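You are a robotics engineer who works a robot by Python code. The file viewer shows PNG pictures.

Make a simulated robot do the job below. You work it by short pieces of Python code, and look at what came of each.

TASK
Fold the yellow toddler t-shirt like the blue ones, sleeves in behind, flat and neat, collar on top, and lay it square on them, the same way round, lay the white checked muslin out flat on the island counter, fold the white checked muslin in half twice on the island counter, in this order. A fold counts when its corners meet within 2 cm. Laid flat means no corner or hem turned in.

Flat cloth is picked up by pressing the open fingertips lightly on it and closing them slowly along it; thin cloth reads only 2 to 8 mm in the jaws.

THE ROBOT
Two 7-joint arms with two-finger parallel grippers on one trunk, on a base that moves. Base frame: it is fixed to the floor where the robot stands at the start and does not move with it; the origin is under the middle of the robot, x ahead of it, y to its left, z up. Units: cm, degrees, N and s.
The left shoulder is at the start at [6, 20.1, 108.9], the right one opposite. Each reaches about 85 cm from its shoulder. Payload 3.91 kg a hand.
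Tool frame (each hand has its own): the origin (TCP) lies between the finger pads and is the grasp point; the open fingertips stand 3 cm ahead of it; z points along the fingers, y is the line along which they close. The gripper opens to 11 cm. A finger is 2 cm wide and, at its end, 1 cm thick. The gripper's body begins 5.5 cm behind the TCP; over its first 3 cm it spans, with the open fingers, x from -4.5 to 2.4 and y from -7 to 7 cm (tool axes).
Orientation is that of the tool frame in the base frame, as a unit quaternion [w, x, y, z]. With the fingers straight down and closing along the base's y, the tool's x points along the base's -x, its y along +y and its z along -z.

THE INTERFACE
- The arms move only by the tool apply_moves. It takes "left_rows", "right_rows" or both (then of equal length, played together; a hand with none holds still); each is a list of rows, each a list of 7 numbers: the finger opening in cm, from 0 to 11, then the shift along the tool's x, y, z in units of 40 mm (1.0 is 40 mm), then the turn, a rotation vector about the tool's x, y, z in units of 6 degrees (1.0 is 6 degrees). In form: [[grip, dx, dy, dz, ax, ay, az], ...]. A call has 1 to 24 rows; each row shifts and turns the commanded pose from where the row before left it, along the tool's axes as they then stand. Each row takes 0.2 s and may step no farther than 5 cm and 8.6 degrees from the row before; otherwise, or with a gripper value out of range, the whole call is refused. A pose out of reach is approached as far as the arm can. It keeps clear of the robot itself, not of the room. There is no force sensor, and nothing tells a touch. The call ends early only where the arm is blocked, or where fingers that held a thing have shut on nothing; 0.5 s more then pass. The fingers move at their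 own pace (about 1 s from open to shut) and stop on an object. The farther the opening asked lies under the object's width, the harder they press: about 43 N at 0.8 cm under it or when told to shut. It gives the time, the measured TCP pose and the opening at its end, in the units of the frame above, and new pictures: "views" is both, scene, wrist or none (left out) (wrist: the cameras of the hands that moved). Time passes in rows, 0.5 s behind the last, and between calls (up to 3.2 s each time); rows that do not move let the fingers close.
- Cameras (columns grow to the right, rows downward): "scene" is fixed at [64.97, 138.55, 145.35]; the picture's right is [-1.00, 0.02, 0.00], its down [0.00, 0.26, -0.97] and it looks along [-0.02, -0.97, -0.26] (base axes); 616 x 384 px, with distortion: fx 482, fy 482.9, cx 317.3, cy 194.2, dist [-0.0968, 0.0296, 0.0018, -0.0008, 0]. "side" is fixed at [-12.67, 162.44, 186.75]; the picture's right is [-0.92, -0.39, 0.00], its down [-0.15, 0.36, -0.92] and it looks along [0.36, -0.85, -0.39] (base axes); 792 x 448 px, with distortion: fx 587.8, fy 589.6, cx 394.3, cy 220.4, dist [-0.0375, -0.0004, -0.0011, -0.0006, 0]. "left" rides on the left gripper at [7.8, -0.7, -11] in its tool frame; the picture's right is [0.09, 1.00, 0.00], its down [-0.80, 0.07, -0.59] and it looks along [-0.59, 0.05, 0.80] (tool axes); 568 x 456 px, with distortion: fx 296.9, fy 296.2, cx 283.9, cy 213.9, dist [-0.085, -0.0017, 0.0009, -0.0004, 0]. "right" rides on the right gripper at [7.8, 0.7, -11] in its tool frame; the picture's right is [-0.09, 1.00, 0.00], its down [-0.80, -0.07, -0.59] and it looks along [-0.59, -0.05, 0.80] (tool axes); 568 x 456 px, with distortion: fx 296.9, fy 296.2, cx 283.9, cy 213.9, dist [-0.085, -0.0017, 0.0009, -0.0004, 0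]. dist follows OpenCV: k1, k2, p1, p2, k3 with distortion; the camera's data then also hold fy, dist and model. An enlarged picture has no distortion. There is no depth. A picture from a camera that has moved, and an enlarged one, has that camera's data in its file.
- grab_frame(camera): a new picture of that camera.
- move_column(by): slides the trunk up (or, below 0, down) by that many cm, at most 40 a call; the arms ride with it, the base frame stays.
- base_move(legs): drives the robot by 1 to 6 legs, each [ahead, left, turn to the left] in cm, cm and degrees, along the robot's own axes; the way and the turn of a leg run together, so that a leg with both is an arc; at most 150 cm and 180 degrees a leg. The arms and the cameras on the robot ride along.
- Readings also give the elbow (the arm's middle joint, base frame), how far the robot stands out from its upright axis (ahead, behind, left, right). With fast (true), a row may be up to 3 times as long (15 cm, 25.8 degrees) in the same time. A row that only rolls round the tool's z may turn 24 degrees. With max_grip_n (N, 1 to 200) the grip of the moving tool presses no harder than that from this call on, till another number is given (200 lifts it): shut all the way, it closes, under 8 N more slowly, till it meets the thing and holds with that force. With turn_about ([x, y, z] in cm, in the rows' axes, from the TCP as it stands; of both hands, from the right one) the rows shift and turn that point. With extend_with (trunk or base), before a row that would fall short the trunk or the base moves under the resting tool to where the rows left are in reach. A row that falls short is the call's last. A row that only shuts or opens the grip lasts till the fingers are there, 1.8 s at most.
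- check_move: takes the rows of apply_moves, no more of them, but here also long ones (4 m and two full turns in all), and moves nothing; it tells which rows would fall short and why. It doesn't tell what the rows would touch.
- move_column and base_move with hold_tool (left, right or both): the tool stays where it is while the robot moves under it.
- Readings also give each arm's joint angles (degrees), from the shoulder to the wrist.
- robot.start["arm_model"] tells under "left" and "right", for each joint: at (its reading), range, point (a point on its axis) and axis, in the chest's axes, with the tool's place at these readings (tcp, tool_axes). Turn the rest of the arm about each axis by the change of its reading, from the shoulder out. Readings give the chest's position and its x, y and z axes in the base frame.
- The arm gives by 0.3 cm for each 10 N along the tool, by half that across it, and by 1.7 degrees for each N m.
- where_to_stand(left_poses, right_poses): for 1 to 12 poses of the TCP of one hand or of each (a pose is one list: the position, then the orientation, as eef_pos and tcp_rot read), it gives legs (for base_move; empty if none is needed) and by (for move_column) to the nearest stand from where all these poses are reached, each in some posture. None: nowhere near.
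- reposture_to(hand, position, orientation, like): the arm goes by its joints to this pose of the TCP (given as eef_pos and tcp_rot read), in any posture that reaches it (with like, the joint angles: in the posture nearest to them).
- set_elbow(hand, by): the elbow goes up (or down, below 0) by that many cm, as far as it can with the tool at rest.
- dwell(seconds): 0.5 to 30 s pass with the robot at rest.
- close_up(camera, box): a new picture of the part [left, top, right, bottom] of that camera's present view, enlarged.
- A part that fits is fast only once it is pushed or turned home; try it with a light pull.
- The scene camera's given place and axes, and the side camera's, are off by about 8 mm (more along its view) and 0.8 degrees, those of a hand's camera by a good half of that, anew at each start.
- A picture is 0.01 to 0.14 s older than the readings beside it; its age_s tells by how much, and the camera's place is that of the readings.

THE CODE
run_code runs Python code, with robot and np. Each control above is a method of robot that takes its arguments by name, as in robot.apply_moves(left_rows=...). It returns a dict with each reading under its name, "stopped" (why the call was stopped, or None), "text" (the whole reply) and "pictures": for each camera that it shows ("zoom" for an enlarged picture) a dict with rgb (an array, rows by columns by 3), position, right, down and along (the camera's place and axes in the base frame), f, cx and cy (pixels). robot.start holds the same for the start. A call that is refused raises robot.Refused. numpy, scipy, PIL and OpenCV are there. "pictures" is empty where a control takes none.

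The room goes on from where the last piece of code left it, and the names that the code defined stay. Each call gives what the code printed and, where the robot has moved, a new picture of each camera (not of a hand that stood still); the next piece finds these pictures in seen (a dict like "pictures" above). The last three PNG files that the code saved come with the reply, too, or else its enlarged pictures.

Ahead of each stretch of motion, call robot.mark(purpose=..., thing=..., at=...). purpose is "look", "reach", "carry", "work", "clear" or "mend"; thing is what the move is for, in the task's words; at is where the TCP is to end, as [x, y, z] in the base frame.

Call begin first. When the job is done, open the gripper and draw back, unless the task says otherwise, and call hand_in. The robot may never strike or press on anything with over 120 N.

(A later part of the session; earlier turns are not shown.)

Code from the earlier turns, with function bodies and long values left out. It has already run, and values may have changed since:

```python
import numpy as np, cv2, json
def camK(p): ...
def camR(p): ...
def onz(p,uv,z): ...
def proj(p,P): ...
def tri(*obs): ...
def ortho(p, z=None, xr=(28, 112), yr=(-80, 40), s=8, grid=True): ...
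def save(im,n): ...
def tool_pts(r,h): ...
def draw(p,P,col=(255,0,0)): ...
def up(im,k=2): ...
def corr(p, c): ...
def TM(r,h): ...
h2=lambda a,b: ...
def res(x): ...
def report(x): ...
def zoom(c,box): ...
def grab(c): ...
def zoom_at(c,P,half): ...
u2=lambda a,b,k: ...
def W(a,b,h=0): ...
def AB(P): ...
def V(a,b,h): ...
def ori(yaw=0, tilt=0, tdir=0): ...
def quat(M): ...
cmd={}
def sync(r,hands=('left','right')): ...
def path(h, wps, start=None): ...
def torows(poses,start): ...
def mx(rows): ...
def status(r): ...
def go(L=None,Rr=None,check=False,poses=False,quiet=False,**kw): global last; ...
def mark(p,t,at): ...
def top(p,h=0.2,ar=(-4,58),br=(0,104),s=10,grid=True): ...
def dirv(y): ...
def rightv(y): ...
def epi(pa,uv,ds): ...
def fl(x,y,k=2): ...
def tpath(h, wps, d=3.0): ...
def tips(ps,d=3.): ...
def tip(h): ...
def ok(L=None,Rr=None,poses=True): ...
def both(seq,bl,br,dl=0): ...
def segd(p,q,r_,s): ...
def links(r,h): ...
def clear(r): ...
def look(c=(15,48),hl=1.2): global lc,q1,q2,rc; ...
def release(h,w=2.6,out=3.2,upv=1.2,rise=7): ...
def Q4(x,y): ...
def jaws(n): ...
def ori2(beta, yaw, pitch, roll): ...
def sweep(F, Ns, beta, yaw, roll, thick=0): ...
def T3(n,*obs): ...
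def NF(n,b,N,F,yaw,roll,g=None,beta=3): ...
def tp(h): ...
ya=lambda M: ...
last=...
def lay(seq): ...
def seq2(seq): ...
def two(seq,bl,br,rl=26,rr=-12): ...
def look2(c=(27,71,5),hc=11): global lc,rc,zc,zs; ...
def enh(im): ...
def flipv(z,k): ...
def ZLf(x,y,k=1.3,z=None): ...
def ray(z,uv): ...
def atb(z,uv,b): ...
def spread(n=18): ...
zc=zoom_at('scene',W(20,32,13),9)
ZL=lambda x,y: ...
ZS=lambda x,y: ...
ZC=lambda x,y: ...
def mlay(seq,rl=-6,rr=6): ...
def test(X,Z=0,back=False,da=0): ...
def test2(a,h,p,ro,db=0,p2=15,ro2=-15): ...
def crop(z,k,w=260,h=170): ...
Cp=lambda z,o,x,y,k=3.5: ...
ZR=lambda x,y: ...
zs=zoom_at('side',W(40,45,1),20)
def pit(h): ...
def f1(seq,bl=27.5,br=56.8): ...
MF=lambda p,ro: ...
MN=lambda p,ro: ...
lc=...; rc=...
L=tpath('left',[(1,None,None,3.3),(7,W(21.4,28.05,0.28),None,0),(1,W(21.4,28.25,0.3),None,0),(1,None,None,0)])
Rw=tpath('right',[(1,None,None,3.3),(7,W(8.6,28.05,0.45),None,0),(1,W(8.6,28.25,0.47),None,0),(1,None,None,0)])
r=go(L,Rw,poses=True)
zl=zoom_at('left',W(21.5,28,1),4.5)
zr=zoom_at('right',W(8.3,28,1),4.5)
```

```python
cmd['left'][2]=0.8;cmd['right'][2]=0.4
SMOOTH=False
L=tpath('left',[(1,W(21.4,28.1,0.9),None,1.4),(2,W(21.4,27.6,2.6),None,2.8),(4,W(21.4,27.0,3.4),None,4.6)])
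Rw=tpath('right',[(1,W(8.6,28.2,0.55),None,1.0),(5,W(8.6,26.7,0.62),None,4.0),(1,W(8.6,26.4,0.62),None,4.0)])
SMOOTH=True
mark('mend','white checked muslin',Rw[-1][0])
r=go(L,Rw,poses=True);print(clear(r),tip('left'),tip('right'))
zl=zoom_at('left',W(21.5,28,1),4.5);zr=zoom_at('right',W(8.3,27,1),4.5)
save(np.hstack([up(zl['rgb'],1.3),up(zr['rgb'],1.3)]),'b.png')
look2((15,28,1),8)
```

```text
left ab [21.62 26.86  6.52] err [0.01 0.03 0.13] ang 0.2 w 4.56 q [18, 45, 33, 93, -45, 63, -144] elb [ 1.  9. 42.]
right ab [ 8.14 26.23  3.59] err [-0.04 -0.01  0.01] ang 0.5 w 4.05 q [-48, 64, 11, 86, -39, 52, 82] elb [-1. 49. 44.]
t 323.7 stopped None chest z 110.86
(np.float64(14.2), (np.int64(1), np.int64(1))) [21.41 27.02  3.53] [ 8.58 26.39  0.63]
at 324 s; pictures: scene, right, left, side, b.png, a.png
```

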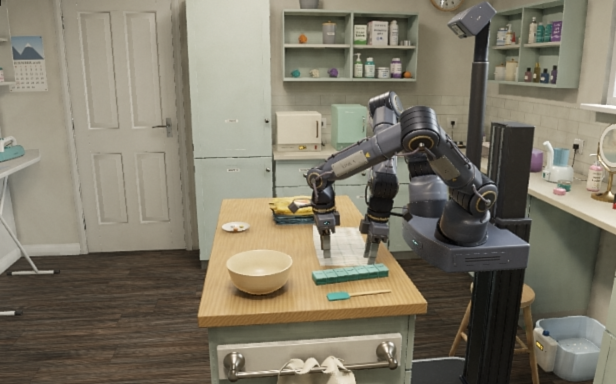

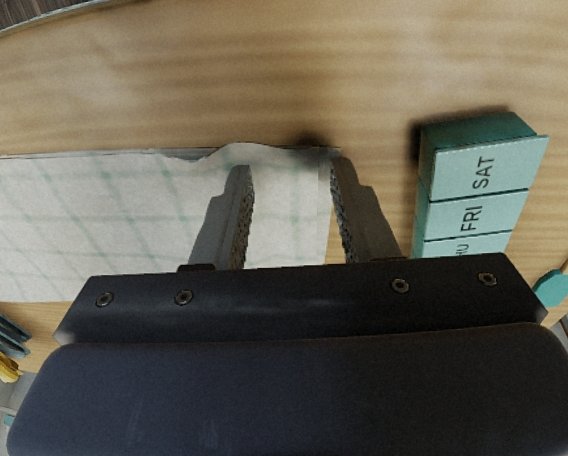

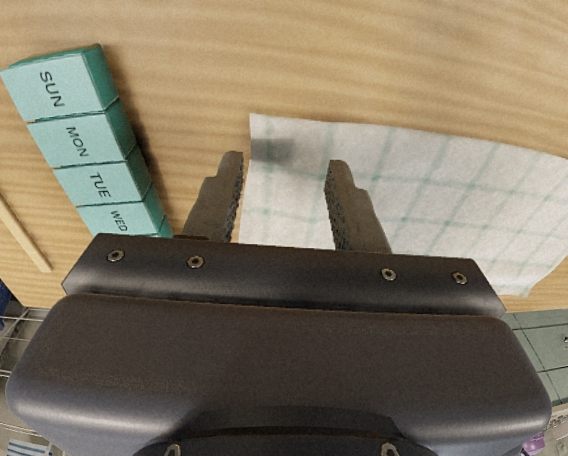

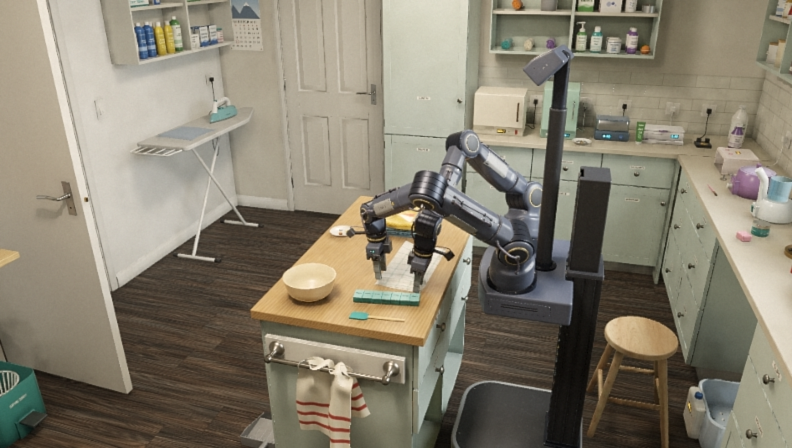

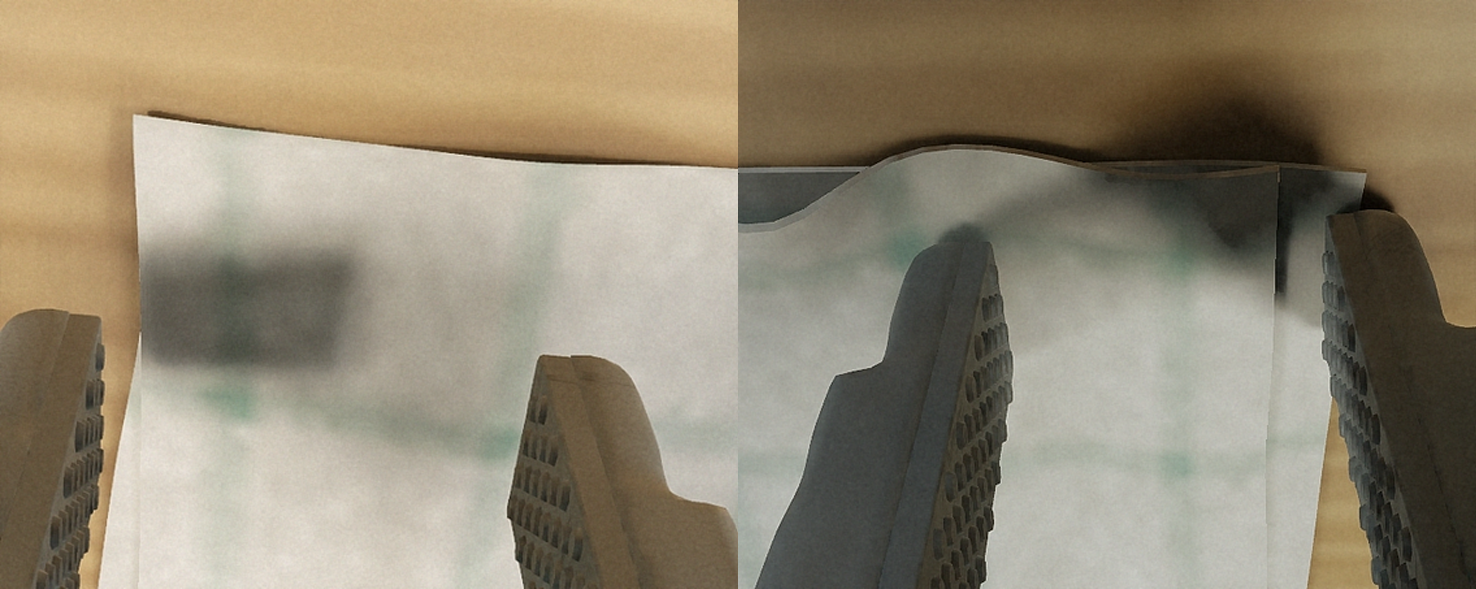

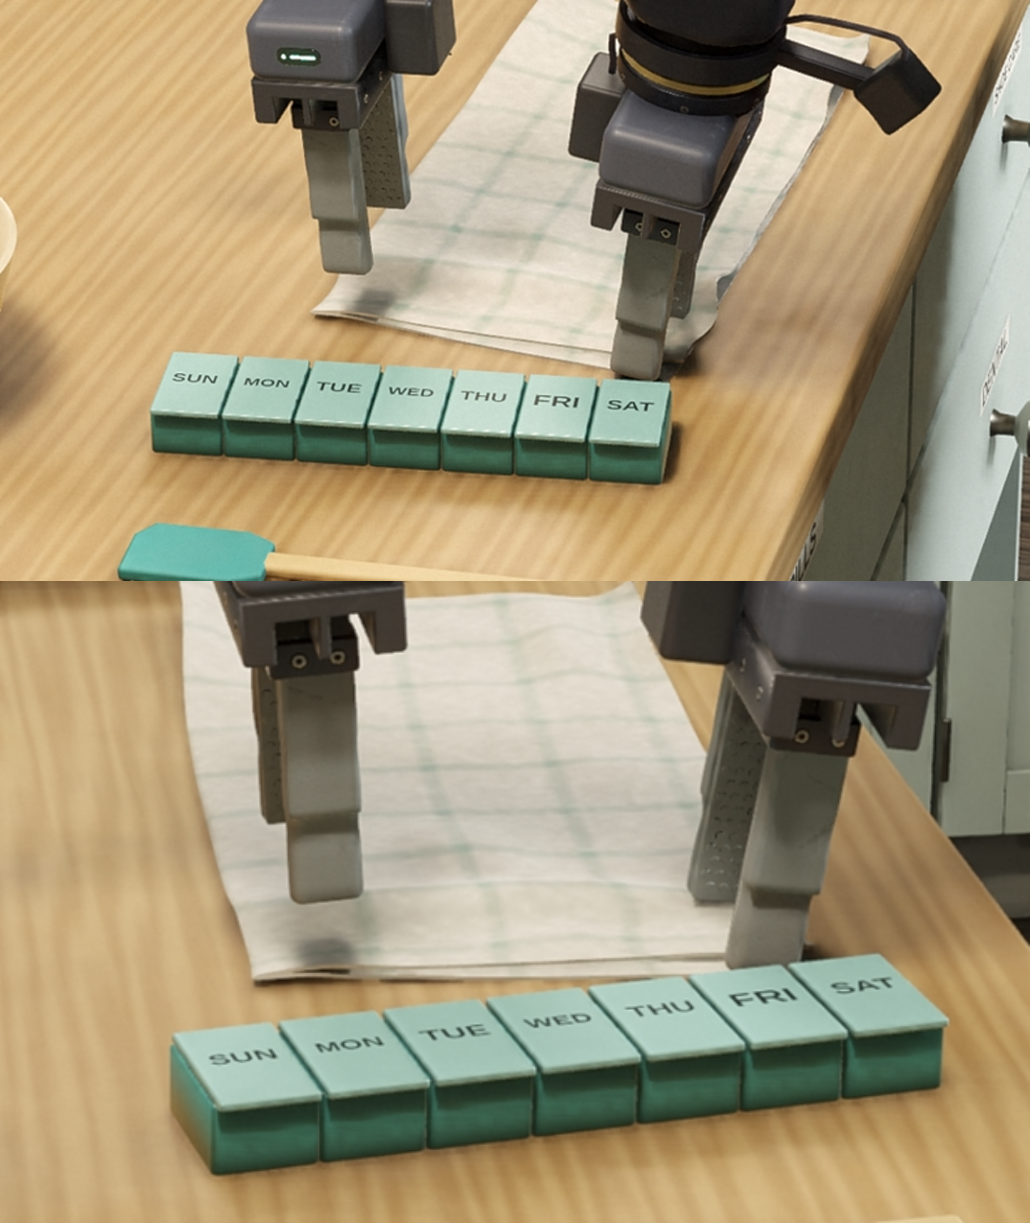

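```python
z1=zoom_at('side',W(8,57,1),4);z2=zoom_at('scene',W(8,57,1),4);z3=zoom_at('side',W(21,57,1),4);z4=zoom_at('scene',W(21,57,1),4)
cs=[crop(z,3,200,130) for z in (z1,z2,z3,z4)]
save(np.vstack([np.hstack([cs[0][0],cs[1][0]]),np.hstack([cs[2][0],cs[3][0]])]),'a.png')
print(proj(rc,np.array([W(6.3,58,1)])),proj(lc,np.array([W(6.3,58,1),W(23,58,1)])))
zl=close=robot.close_up(camera='left',box=[440,130,568,310])['pictures']['zoom']
save(up(zl['rgb'],1.6),'b.png')
```

```text
[[-10000. -10000.]] [[537.80922194 290.24946283]
 [638.63703643 170.05672345]]
at 324 s; pictures: a.png, b.png
```

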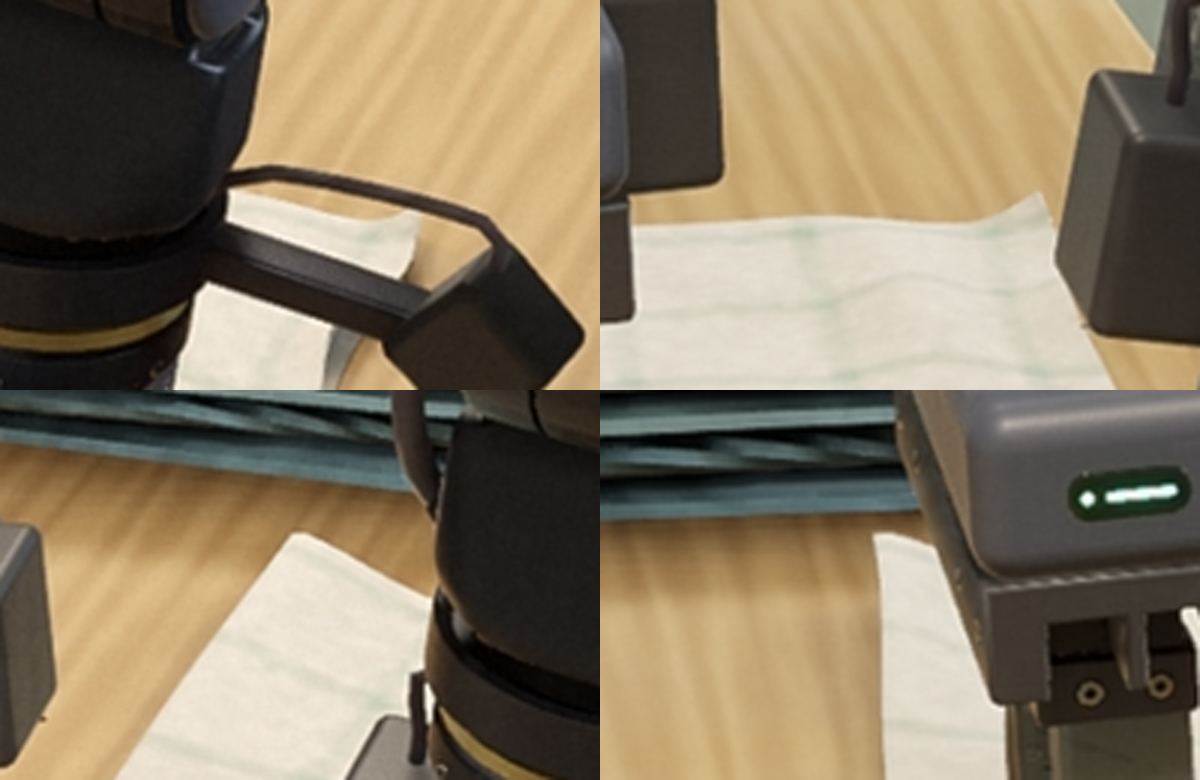

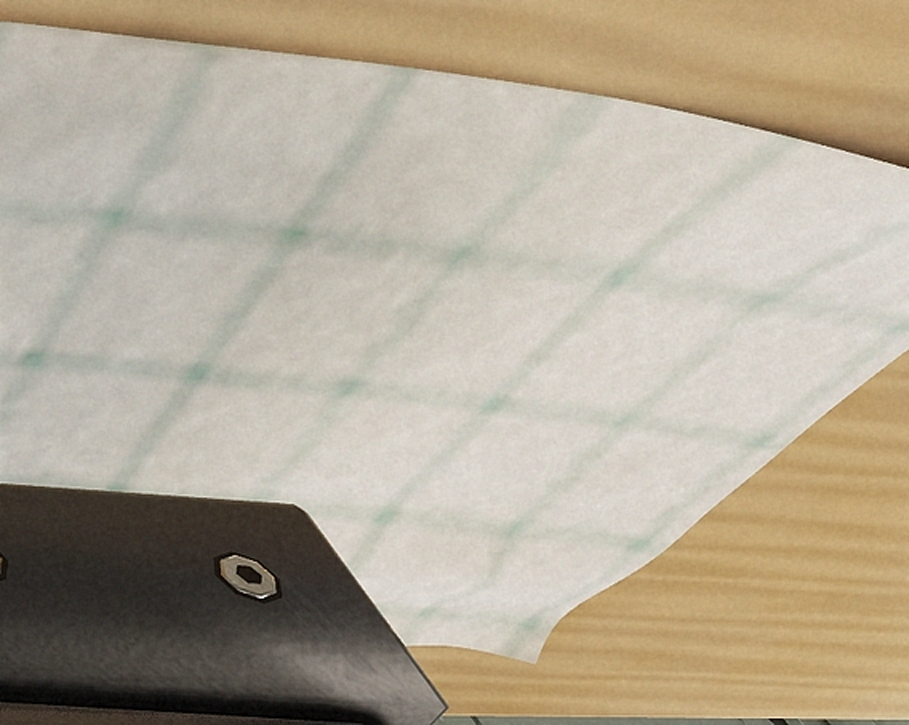

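```python
SMOOTH=False
Rw=tpath('right',[(1,W(8.6,26.4,0.62),MN(8,-1),4.0),(2,W(8.6,25.6,0.62),None,4.0),(3,W(8.6,26.2,3.6),MN(12,0),4.0)])
SMOOTH=True
mark('mend','white checked muslin',Rw[-1][0])
r=go(None,Rw,poses=True);print(clear(r),tip('left'),tip('right'))
zr=zoom_at('right',W(8.3,26.5,1),5);zl=zoom_at('left',W(21.5,26,1),4.5)
save(np.hstack([up(zl['rgb'],1.3),up(zr['rgb'],1.3)]),'b.png')
look2((15,26,1),8)
```

```text
left ab [21.64 26.86  6.5 ] err [0.03 0.03 0.11] ang 0.2 w 4.56 q [18, 45, 33, 93, -45, 63, -144] elb [ 1.  9. 42.]
right ab [ 7.9  26.22  6.35] err [-0.08  0.02 -0.18] ang 0.3 w 3.98 q [-50, 59, 10, 90, -41, 49, 85] elb [-3. 50. 46.]
t 325.3 stopped None chest z 110.86
(np.float64(14.5), (np.int64(1), np.int64(1))) [21.43 27.03  3.51] [ 8.53 26.22  3.42]
at 325 s; pictures: scene, right, side, b.png, a.png
```

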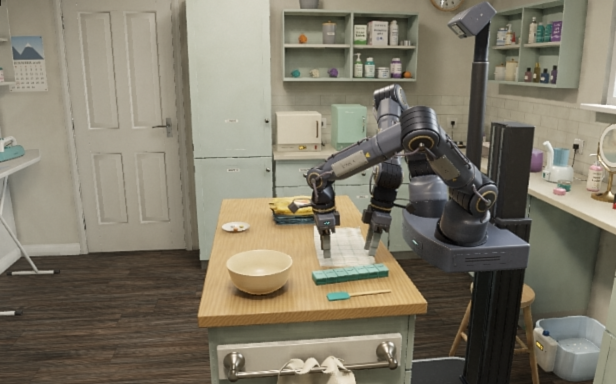

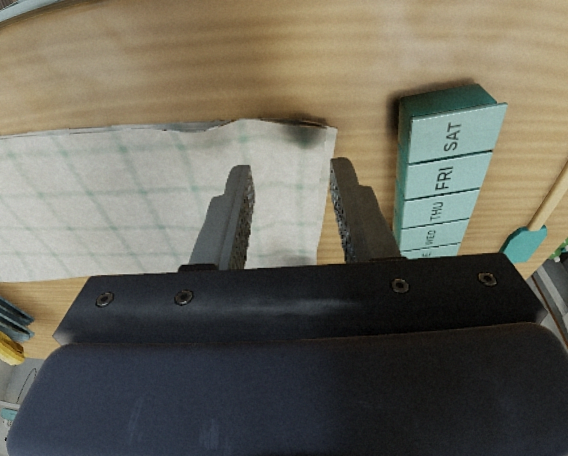

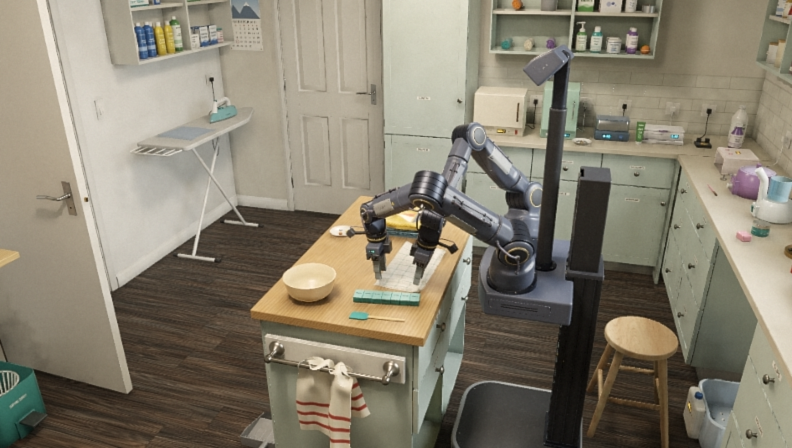

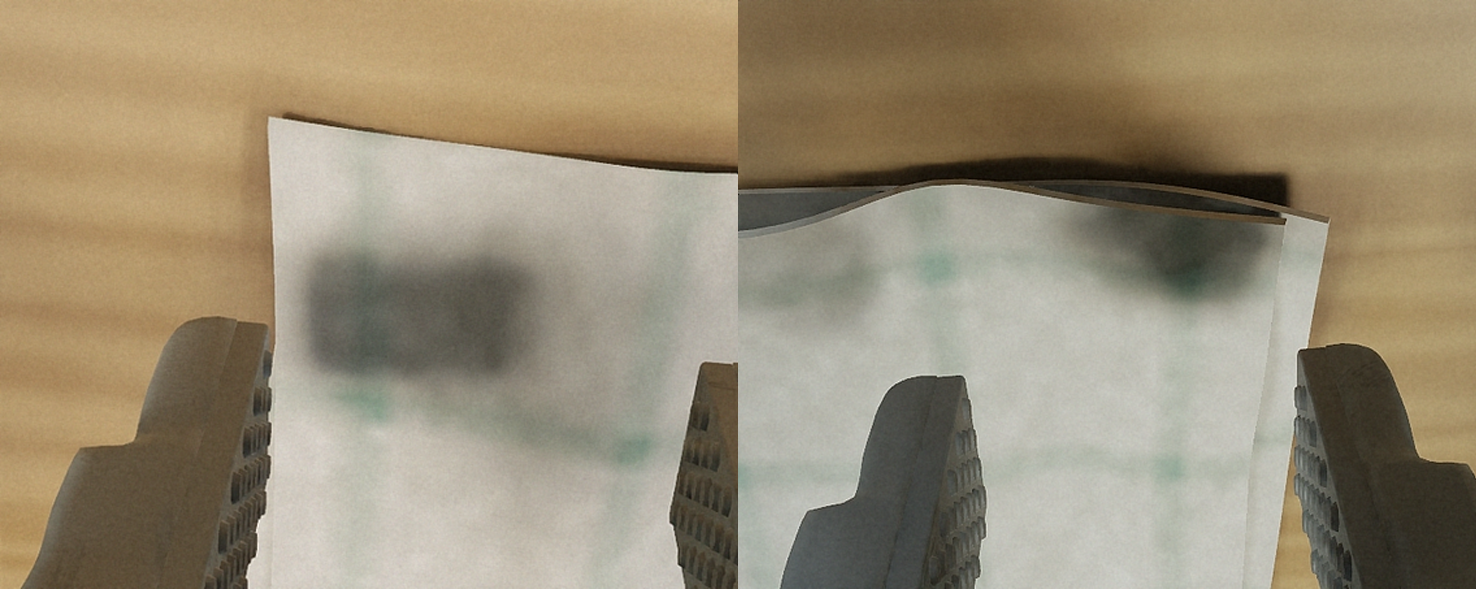

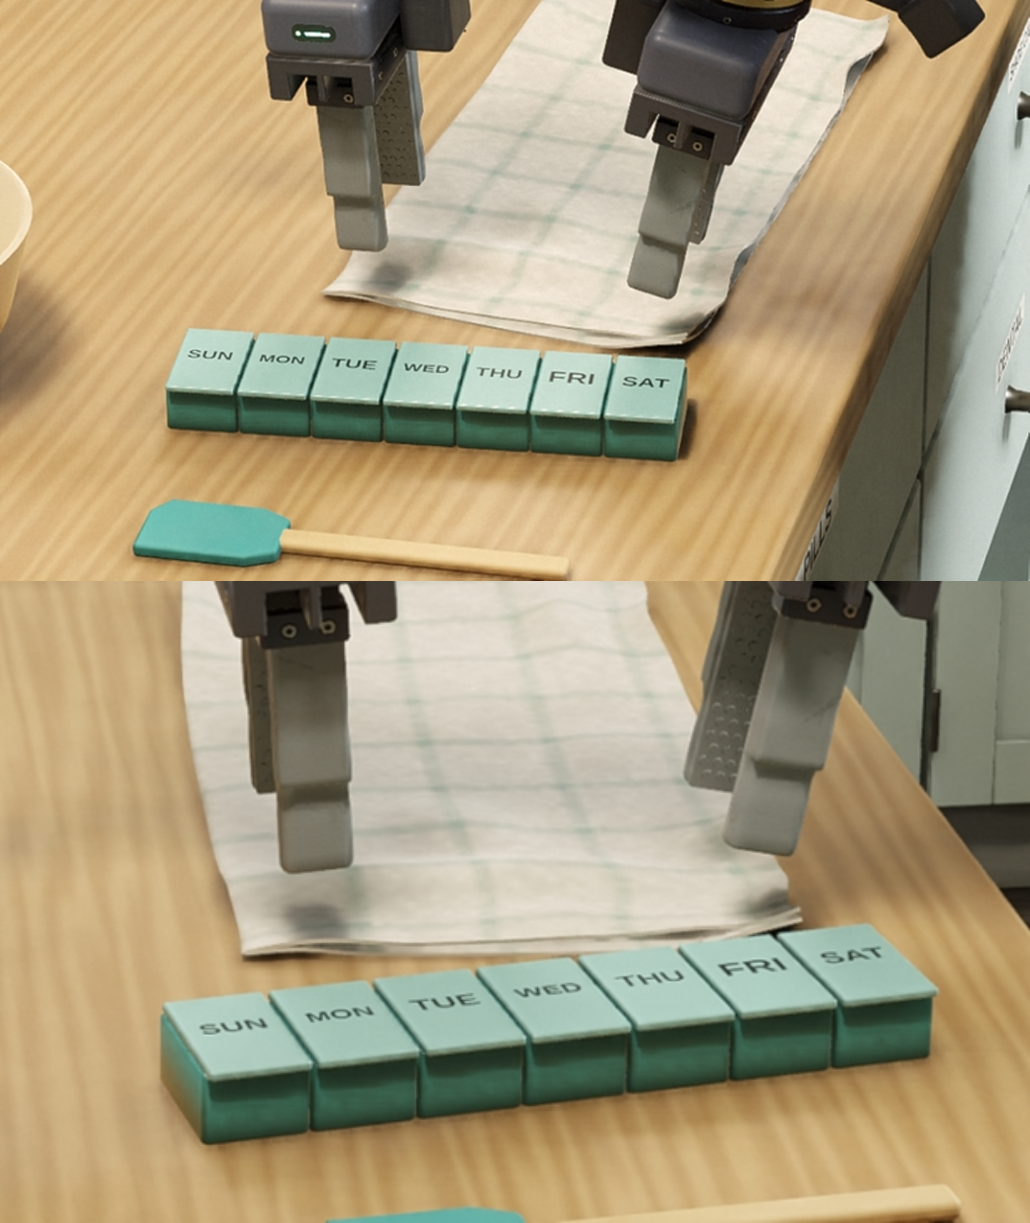

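```python
ZL=lambda x,y:(zl,u2(x,y,1.3));ZR=lambda x,y:(zr,u2(x-738,y,1.3));ZS=lambda x,y:(zs,u2(x,y,1.3));ZC=lambda x,y:(zc,((x+.5)*616/1030-.5,(y-581+.5)*385/642-.5))
T3('S',ZR(1329,219),ZC(802,920));T3('R',ZR(1285,222),ZC(800,909))
T3('F',ZL(269,118),ZC(243,955),ZS(326,293))
z2=zoom_at('scene',W(15,24,1),4);c2,o2=crop(z2,2.6,400,110);save(c2,'a.png')
save(np.hstack([top(zr,.9,(4,13),(21,31),50),top(zl,.6,(17,26),(21,31),50)]),'b.png')
```

```text
S [ 7.13 23.54  1.12] [0.03, 0.03]
R [ 7.05 24.12  1.22] [0.04, 0.04]
F [23.38 24.72  0.33] [0.08, 0.02, 0.1]
at 325 s; pictures: a.png, b.png
```

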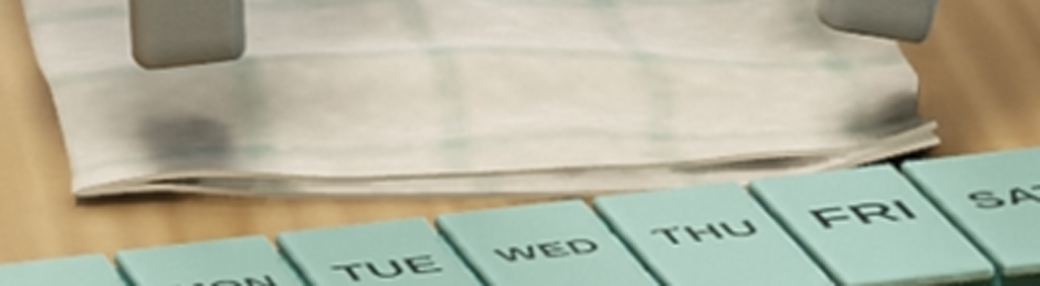

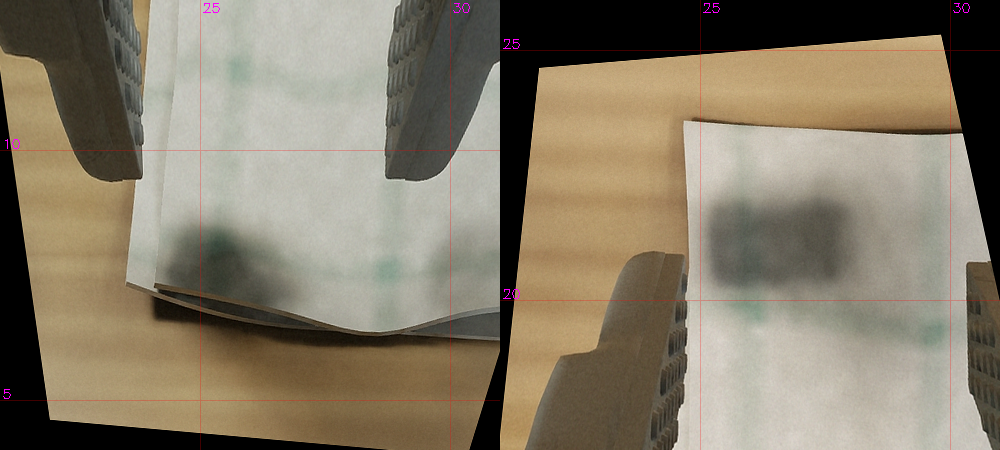

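```python
Rw=tpath('right',[(2,W(7.7,24.8,2.4),MN(5,2),3.7),(2,W(7.7,24.75,0.48),MN(4,2),3.7)])
L=tpath('left',[(4,W(21.0,26,5.5),MF(-6,3),4.2)])
if ok(L,Rw):
    mark('mend','white checked muslin',Rw[-1][0])
    r=go(L,Rw,poses=True);print(clear(r),tip('right'),pit('right'))
    zr=zoom_at('right',W(7.7,25,1),4.5);save(up(zr['rgb'],1.6),'b.png')
    z2=zoom_at('side',W(9,24,1),4);c2,o2=crop(z2,3,300,130);save(c2,'a.png')
```

```text
left 4 rows, max step (0.8, 0.5)
right 4 rows, max step (1.14, 3.64)
every row is in reach
left ab [21.31 25.87  8.57] err [-0.01  0.03  0.09] ang 0.3 w 4.25 q [20, 43, 35, 92, -43, 68, -147] elb [ 0.  8. 42.]
right ab [ 7.39 24.64  3.43] err [-0.1  -0.01 -0.04] ang 0.5 w 3.67 q [-46, 66, 14, 82, -37, 55, 80] elb [-0. 48. 43.]
t 326.6 stopped None chest z 110.87
(np.float64(14.5), (np.int64(1), np.int64(2))) [ 7.61 24.76  0.44] (4.35, 2.31)
at 327 s; pictures: scene, right, left, side, b.png, a.png
```

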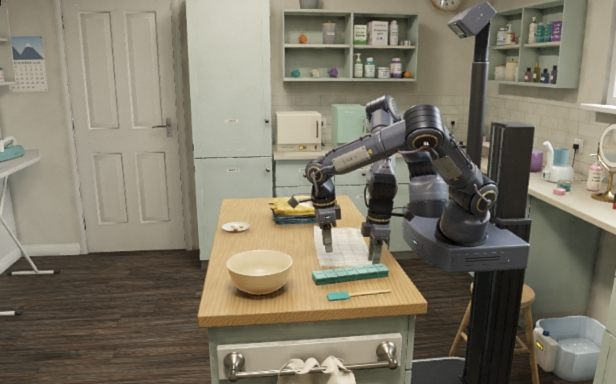

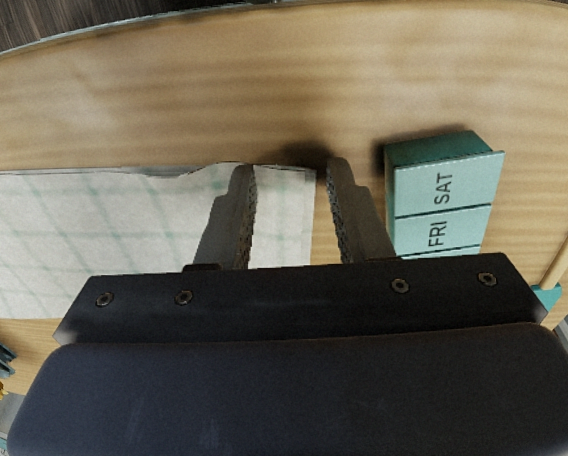

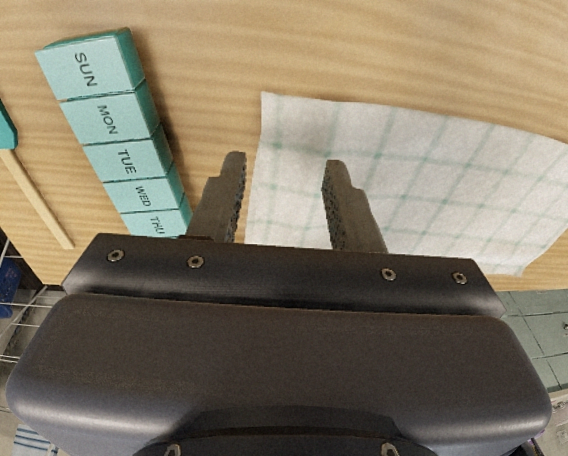

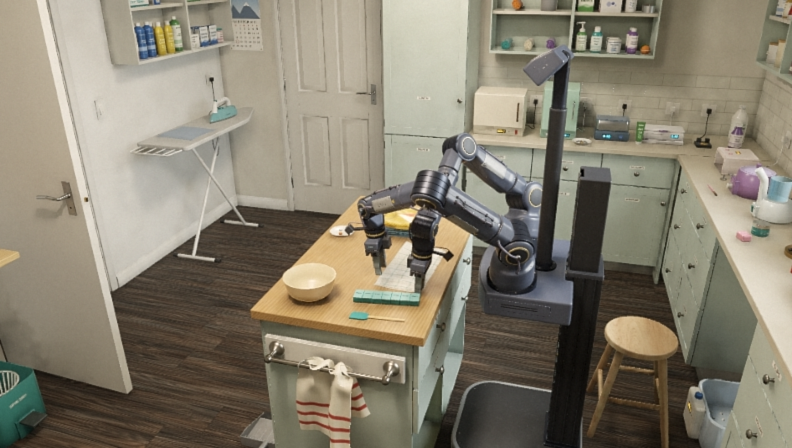

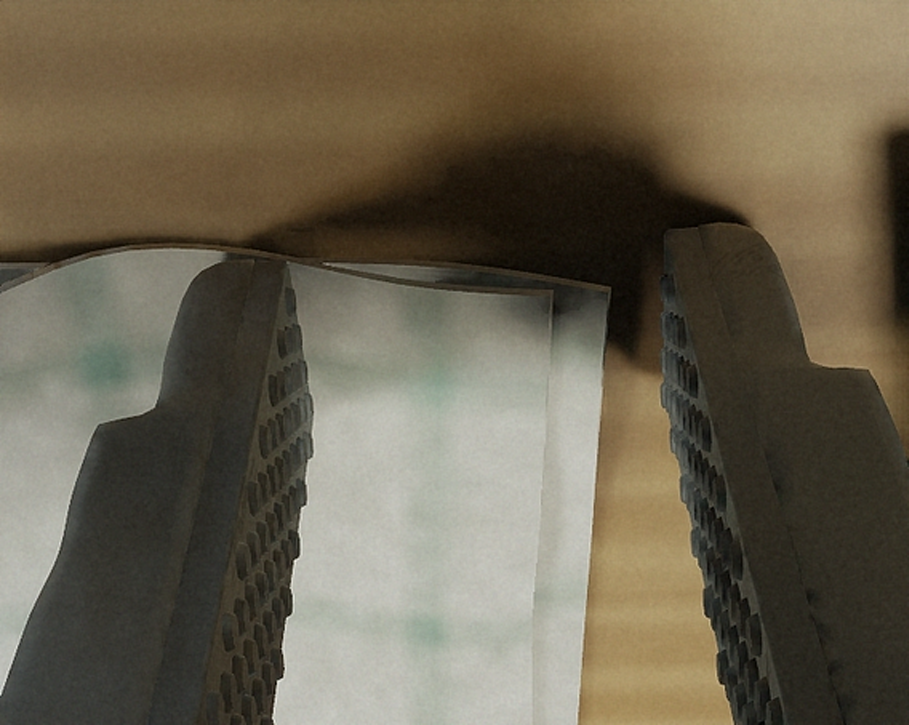

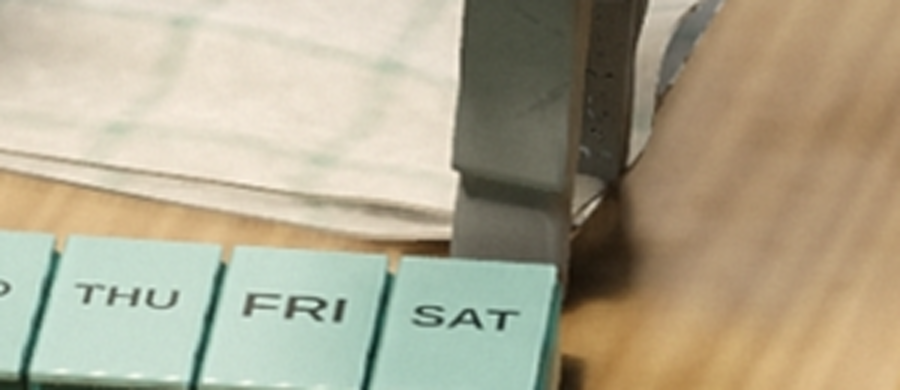

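```python
print(cmd, SMOOTH)
look2((8,25,1),7)
```

```text
{'left': [array([60.11388628,  6.39604061, 97.25826663]), array([[ 0.9880853 ,  0.11886741, -0.09776489],
       [ 0.11296564, -0.99154496, -0.06385413],
       [-0.10452846,  0.05204925, -0.99315894]]), 4.2], 'right': [array([46.24500413,  6.01593415, 92.2496589 ]), array([[-0.99110777, -0.11109998,  0.07322695],
       [-0.11331119,  0.99319925, -0.02675496],
       [-0.06975647, -0.03481448, -0.99695636]]), 3.7]} True
at 327 s; pictures: a.png
```

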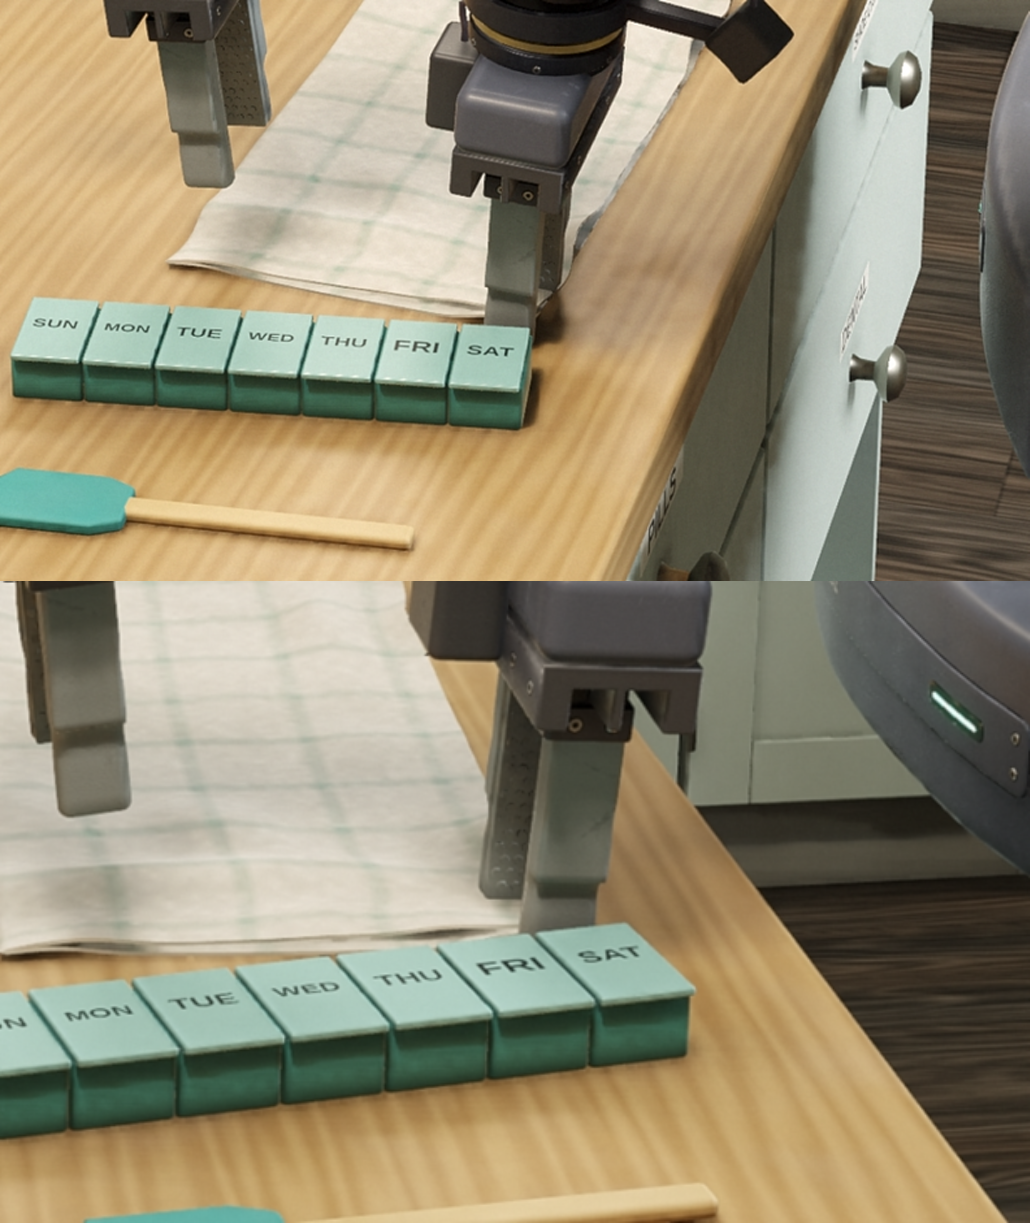

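```python
save(up(rc['rgb'],2),'b.png');save(up(lc['rgb'],2),'c.png')
print(tip('right'),tip('left'),last['text'])
```

```text
[ 7.61 24.76  0.44] [21.   26.03  5.59] time_s: 326.6
left_eef_pos: [60.11, 6.37, 97.35]
left_tcp_rot: [0.03, 0.997, 0.056, -0.05]
left_gripper_width: 4.25
left_joint angles: [19.9, 43.4, 35.2, 91.8, -43.0, 67.7, -146.8]
left_elbow: [37.3, 21.3, 131.2]
right_eef_pos: [46.14, 6.01, 92.21]
right_tcp_rot: [0.039, -0.058, 0.997, -0.018]
right_gripper_width: 3.67
right_joint angles: [-45.9, 66.2, 13.9, 82.5, -36.9, 54.7, 80.0]
right_elbow: [41.4, -18.4, 131.3]
left joints allow a turn about the tool's z of: [30.0, -360.0]
right joints allow a turn about the tool's z of: [150.0, -270.0]
trunk travel left (down, up): [-55.3, 3.7]
robot x, y, heading: [13.79, -17.78, 6.4]
stands out: [60.0, 29.0, 44.0, 30.0]
chest position: [13.79, -17.39, 110.87]
chest axes: [[0.9938, 0.1112, -0.0019], [-0.1112, 0.9938, -0.0011], [0.0018, 0.0013, 1.0]]
at 327 s; pictures: b.png, c.png
```

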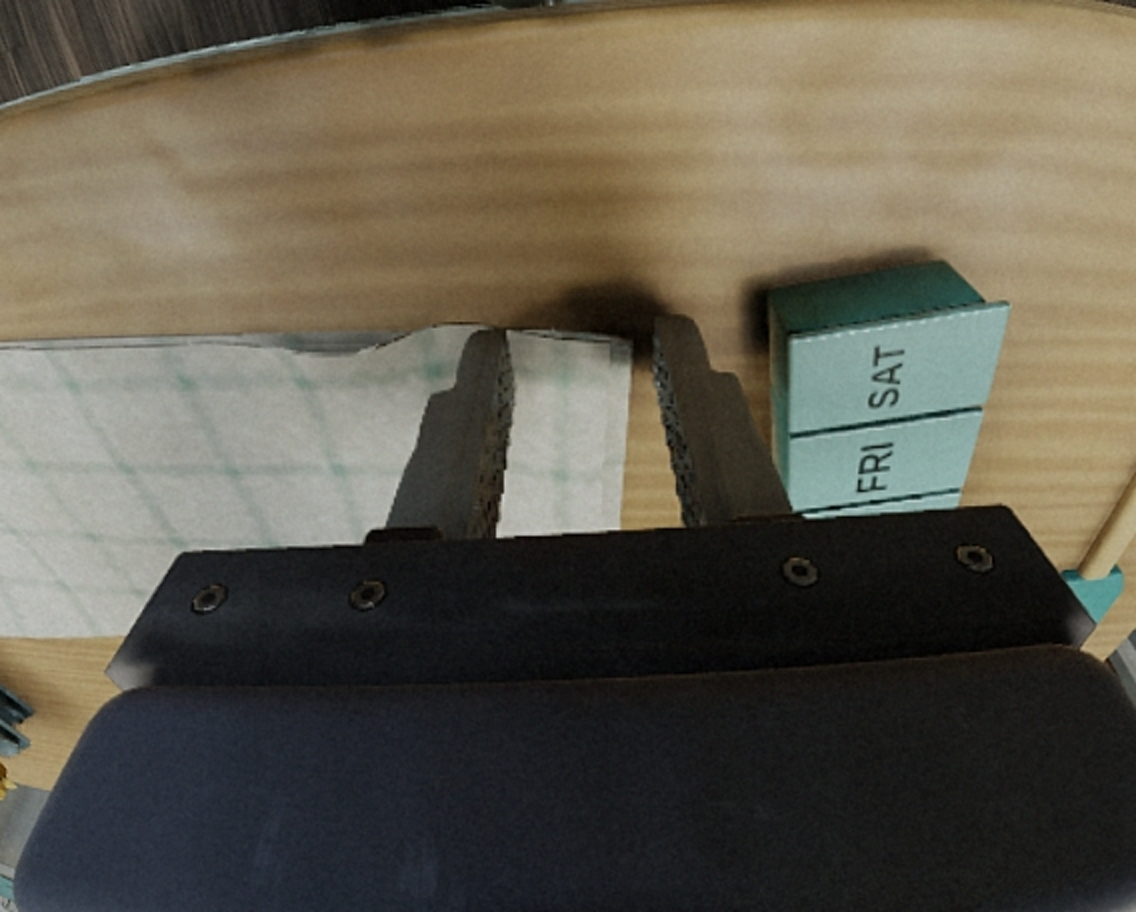

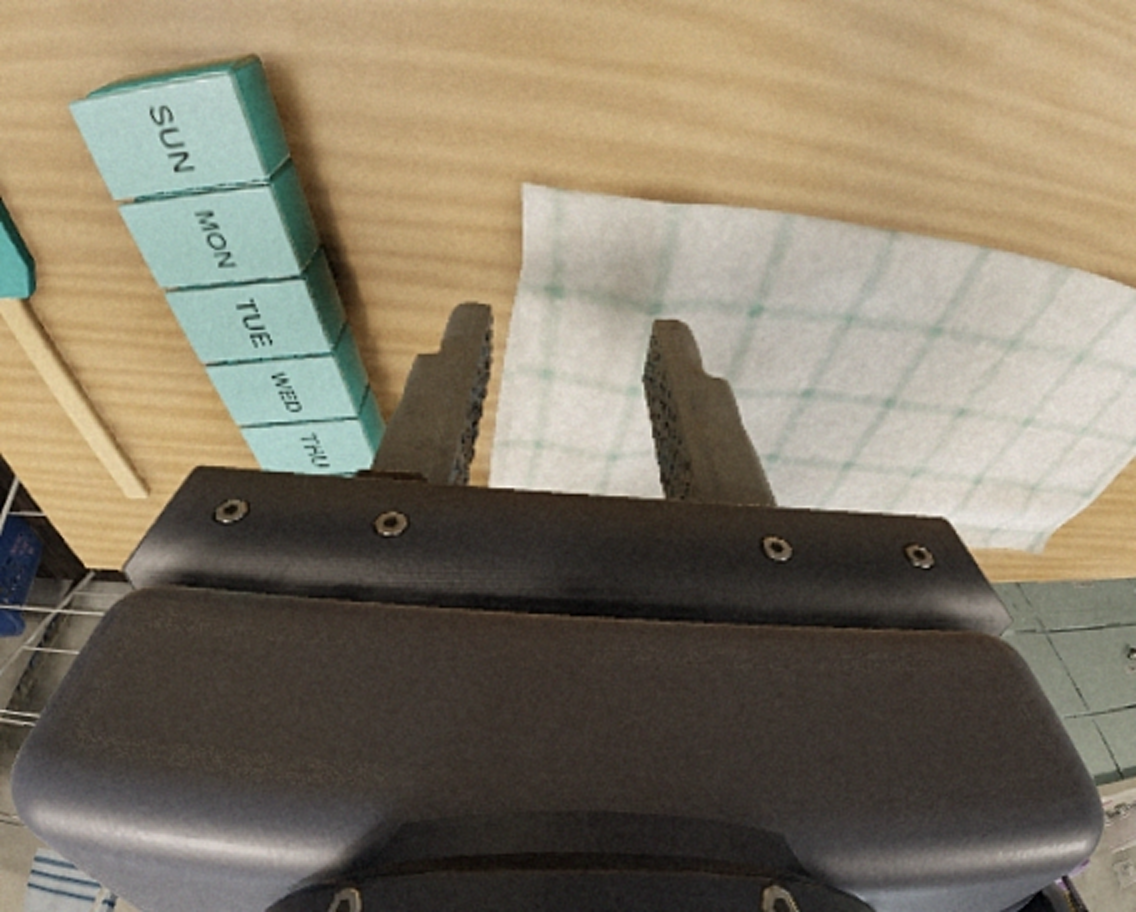

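```python
SMOOTH=False
cmd['right'][2]=3.7
Rw=tpath('right',[(1,None,None,3.2),(6,W(7.7,26.25,0.52),None,0.2),(1,W(7.7,26.45,0.52),None,0.),(2,None,None,0.)])
SMOOTH=True
mark('reach','white checked muslin',W(7.7,26.45,3.5))
r=go(Rr=Rw,poses=True)
look2((8,26,1),6)
save(up(rc['rgb'],2),'b.png')
```

```text
left ab [21.31 25.87  8.58] err [-0.01  0.03  0.1 ] ang 0.4 w 4.25 q [20, 43, 35, 92, -43, 68, -147] elb [ 0.  8. 42.]
right ab [ 7.38 26.26  3.47] err [-0.11 -0.09 -0.04] ang 0.2 w 0.27 q [-45, 64, 14, 86, -37, 53, 80] elb [-0. 50. 43.]
t 329.1 stopped None chest z 110.86
at 329 s; pictures: scene, right, side, a.png, b.png
```

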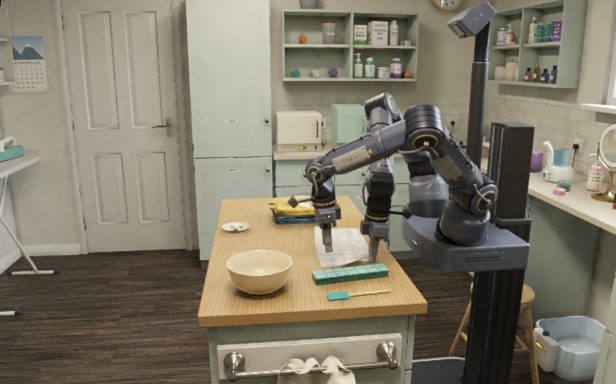

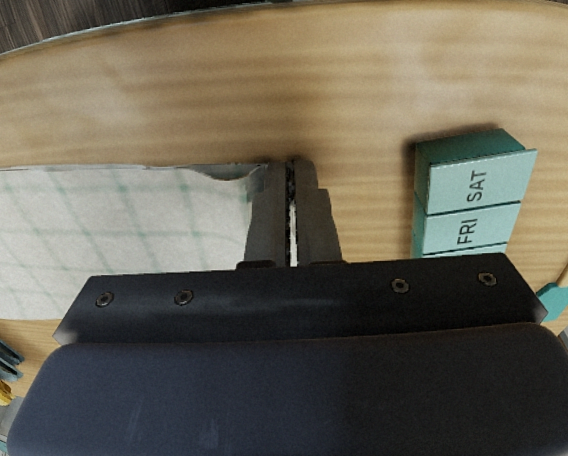

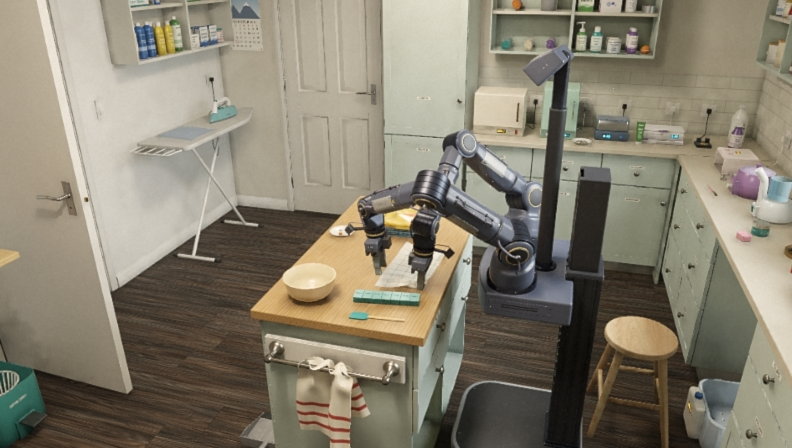

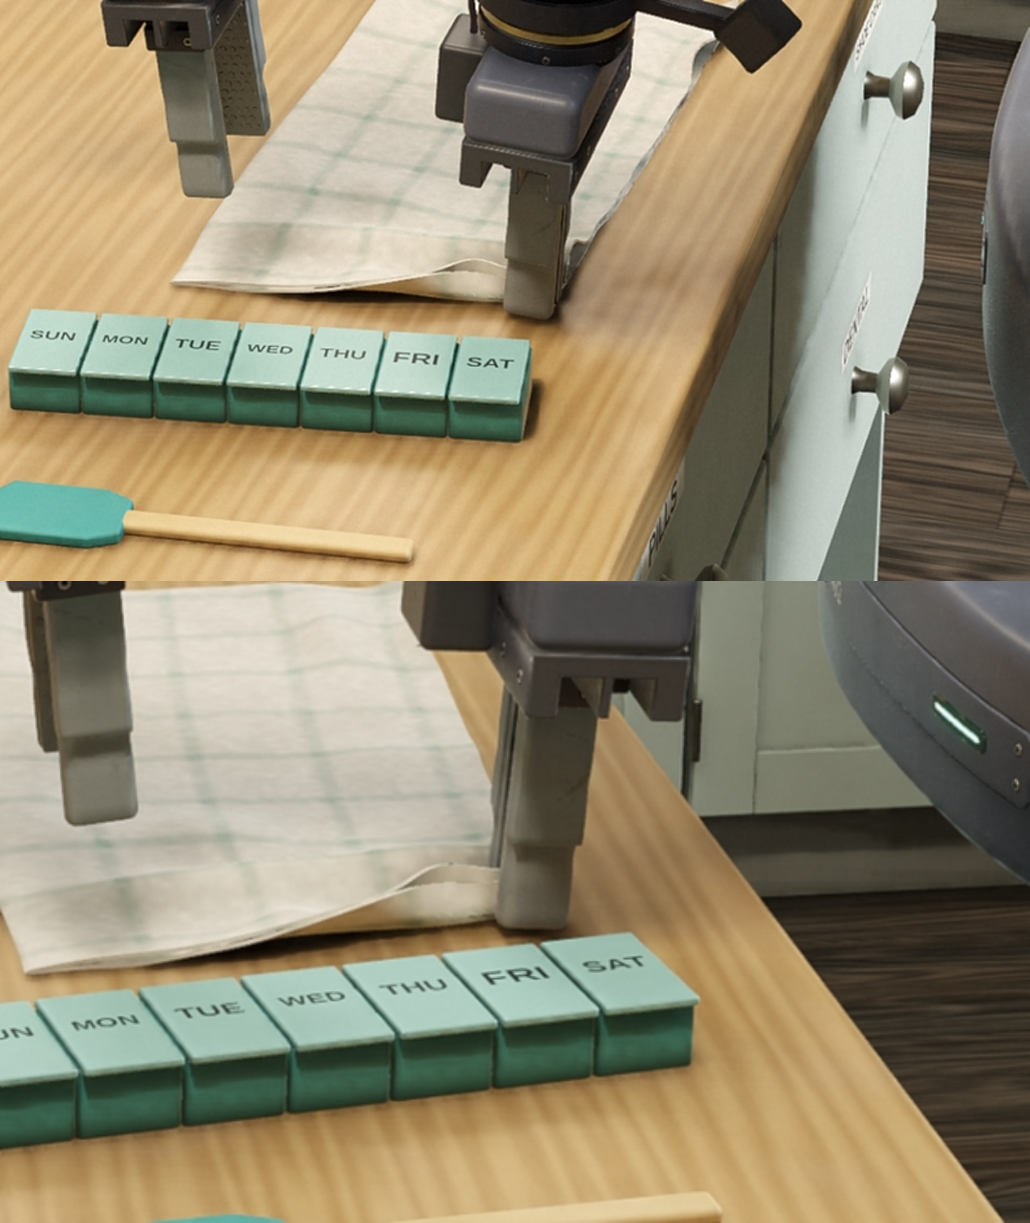

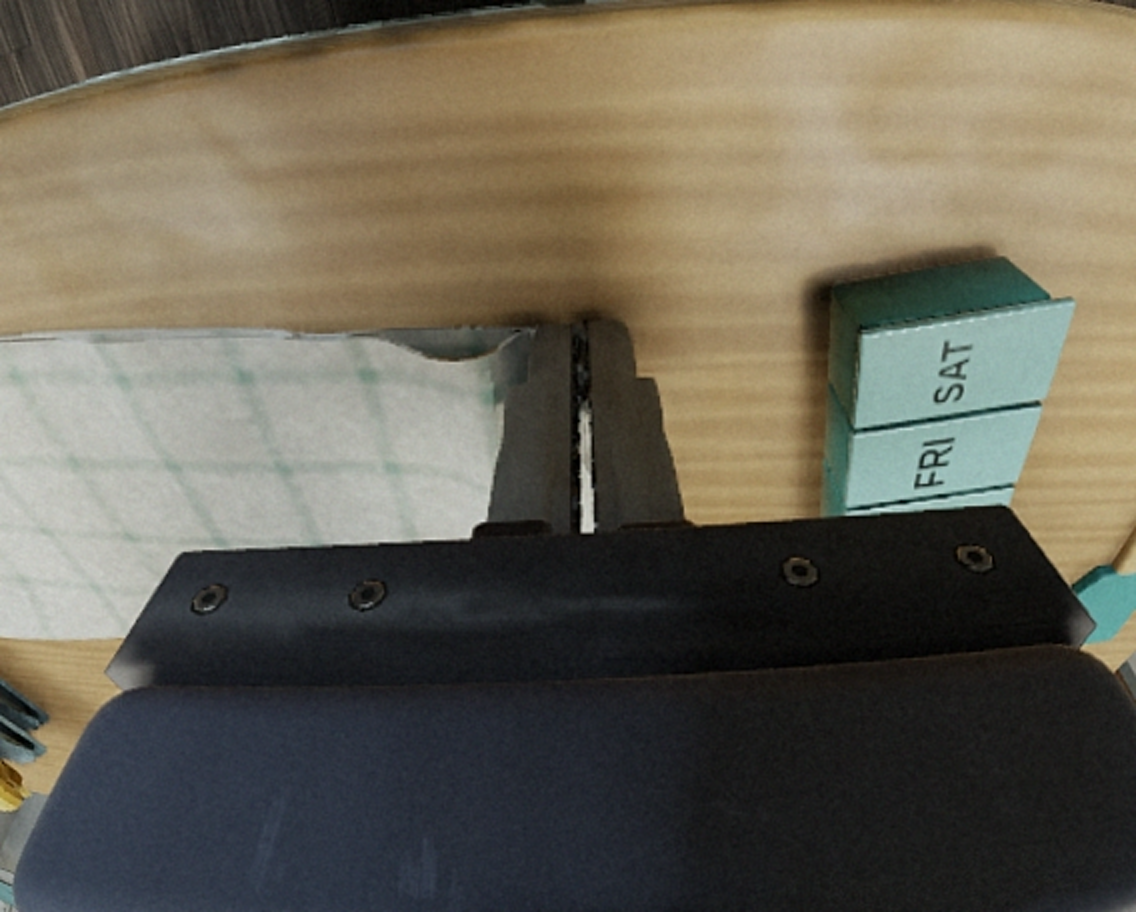

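```python
z1=zoom_at('scene',W(9,26,1.5),4);z2=zoom_at('side',W(9,26,1.5),4)
z3=zoom('right',[220,130,360,260])
a1,o1=crop(z1,4,260,170);a2,o2=crop(z2,4,260,170)
save(np.vstack([enh(a1),enh(a2)]),'a.png');save(up(z3['rgb'],2),'b.png')
```

```text
at 329 s; pictures: a.png, b.png
```

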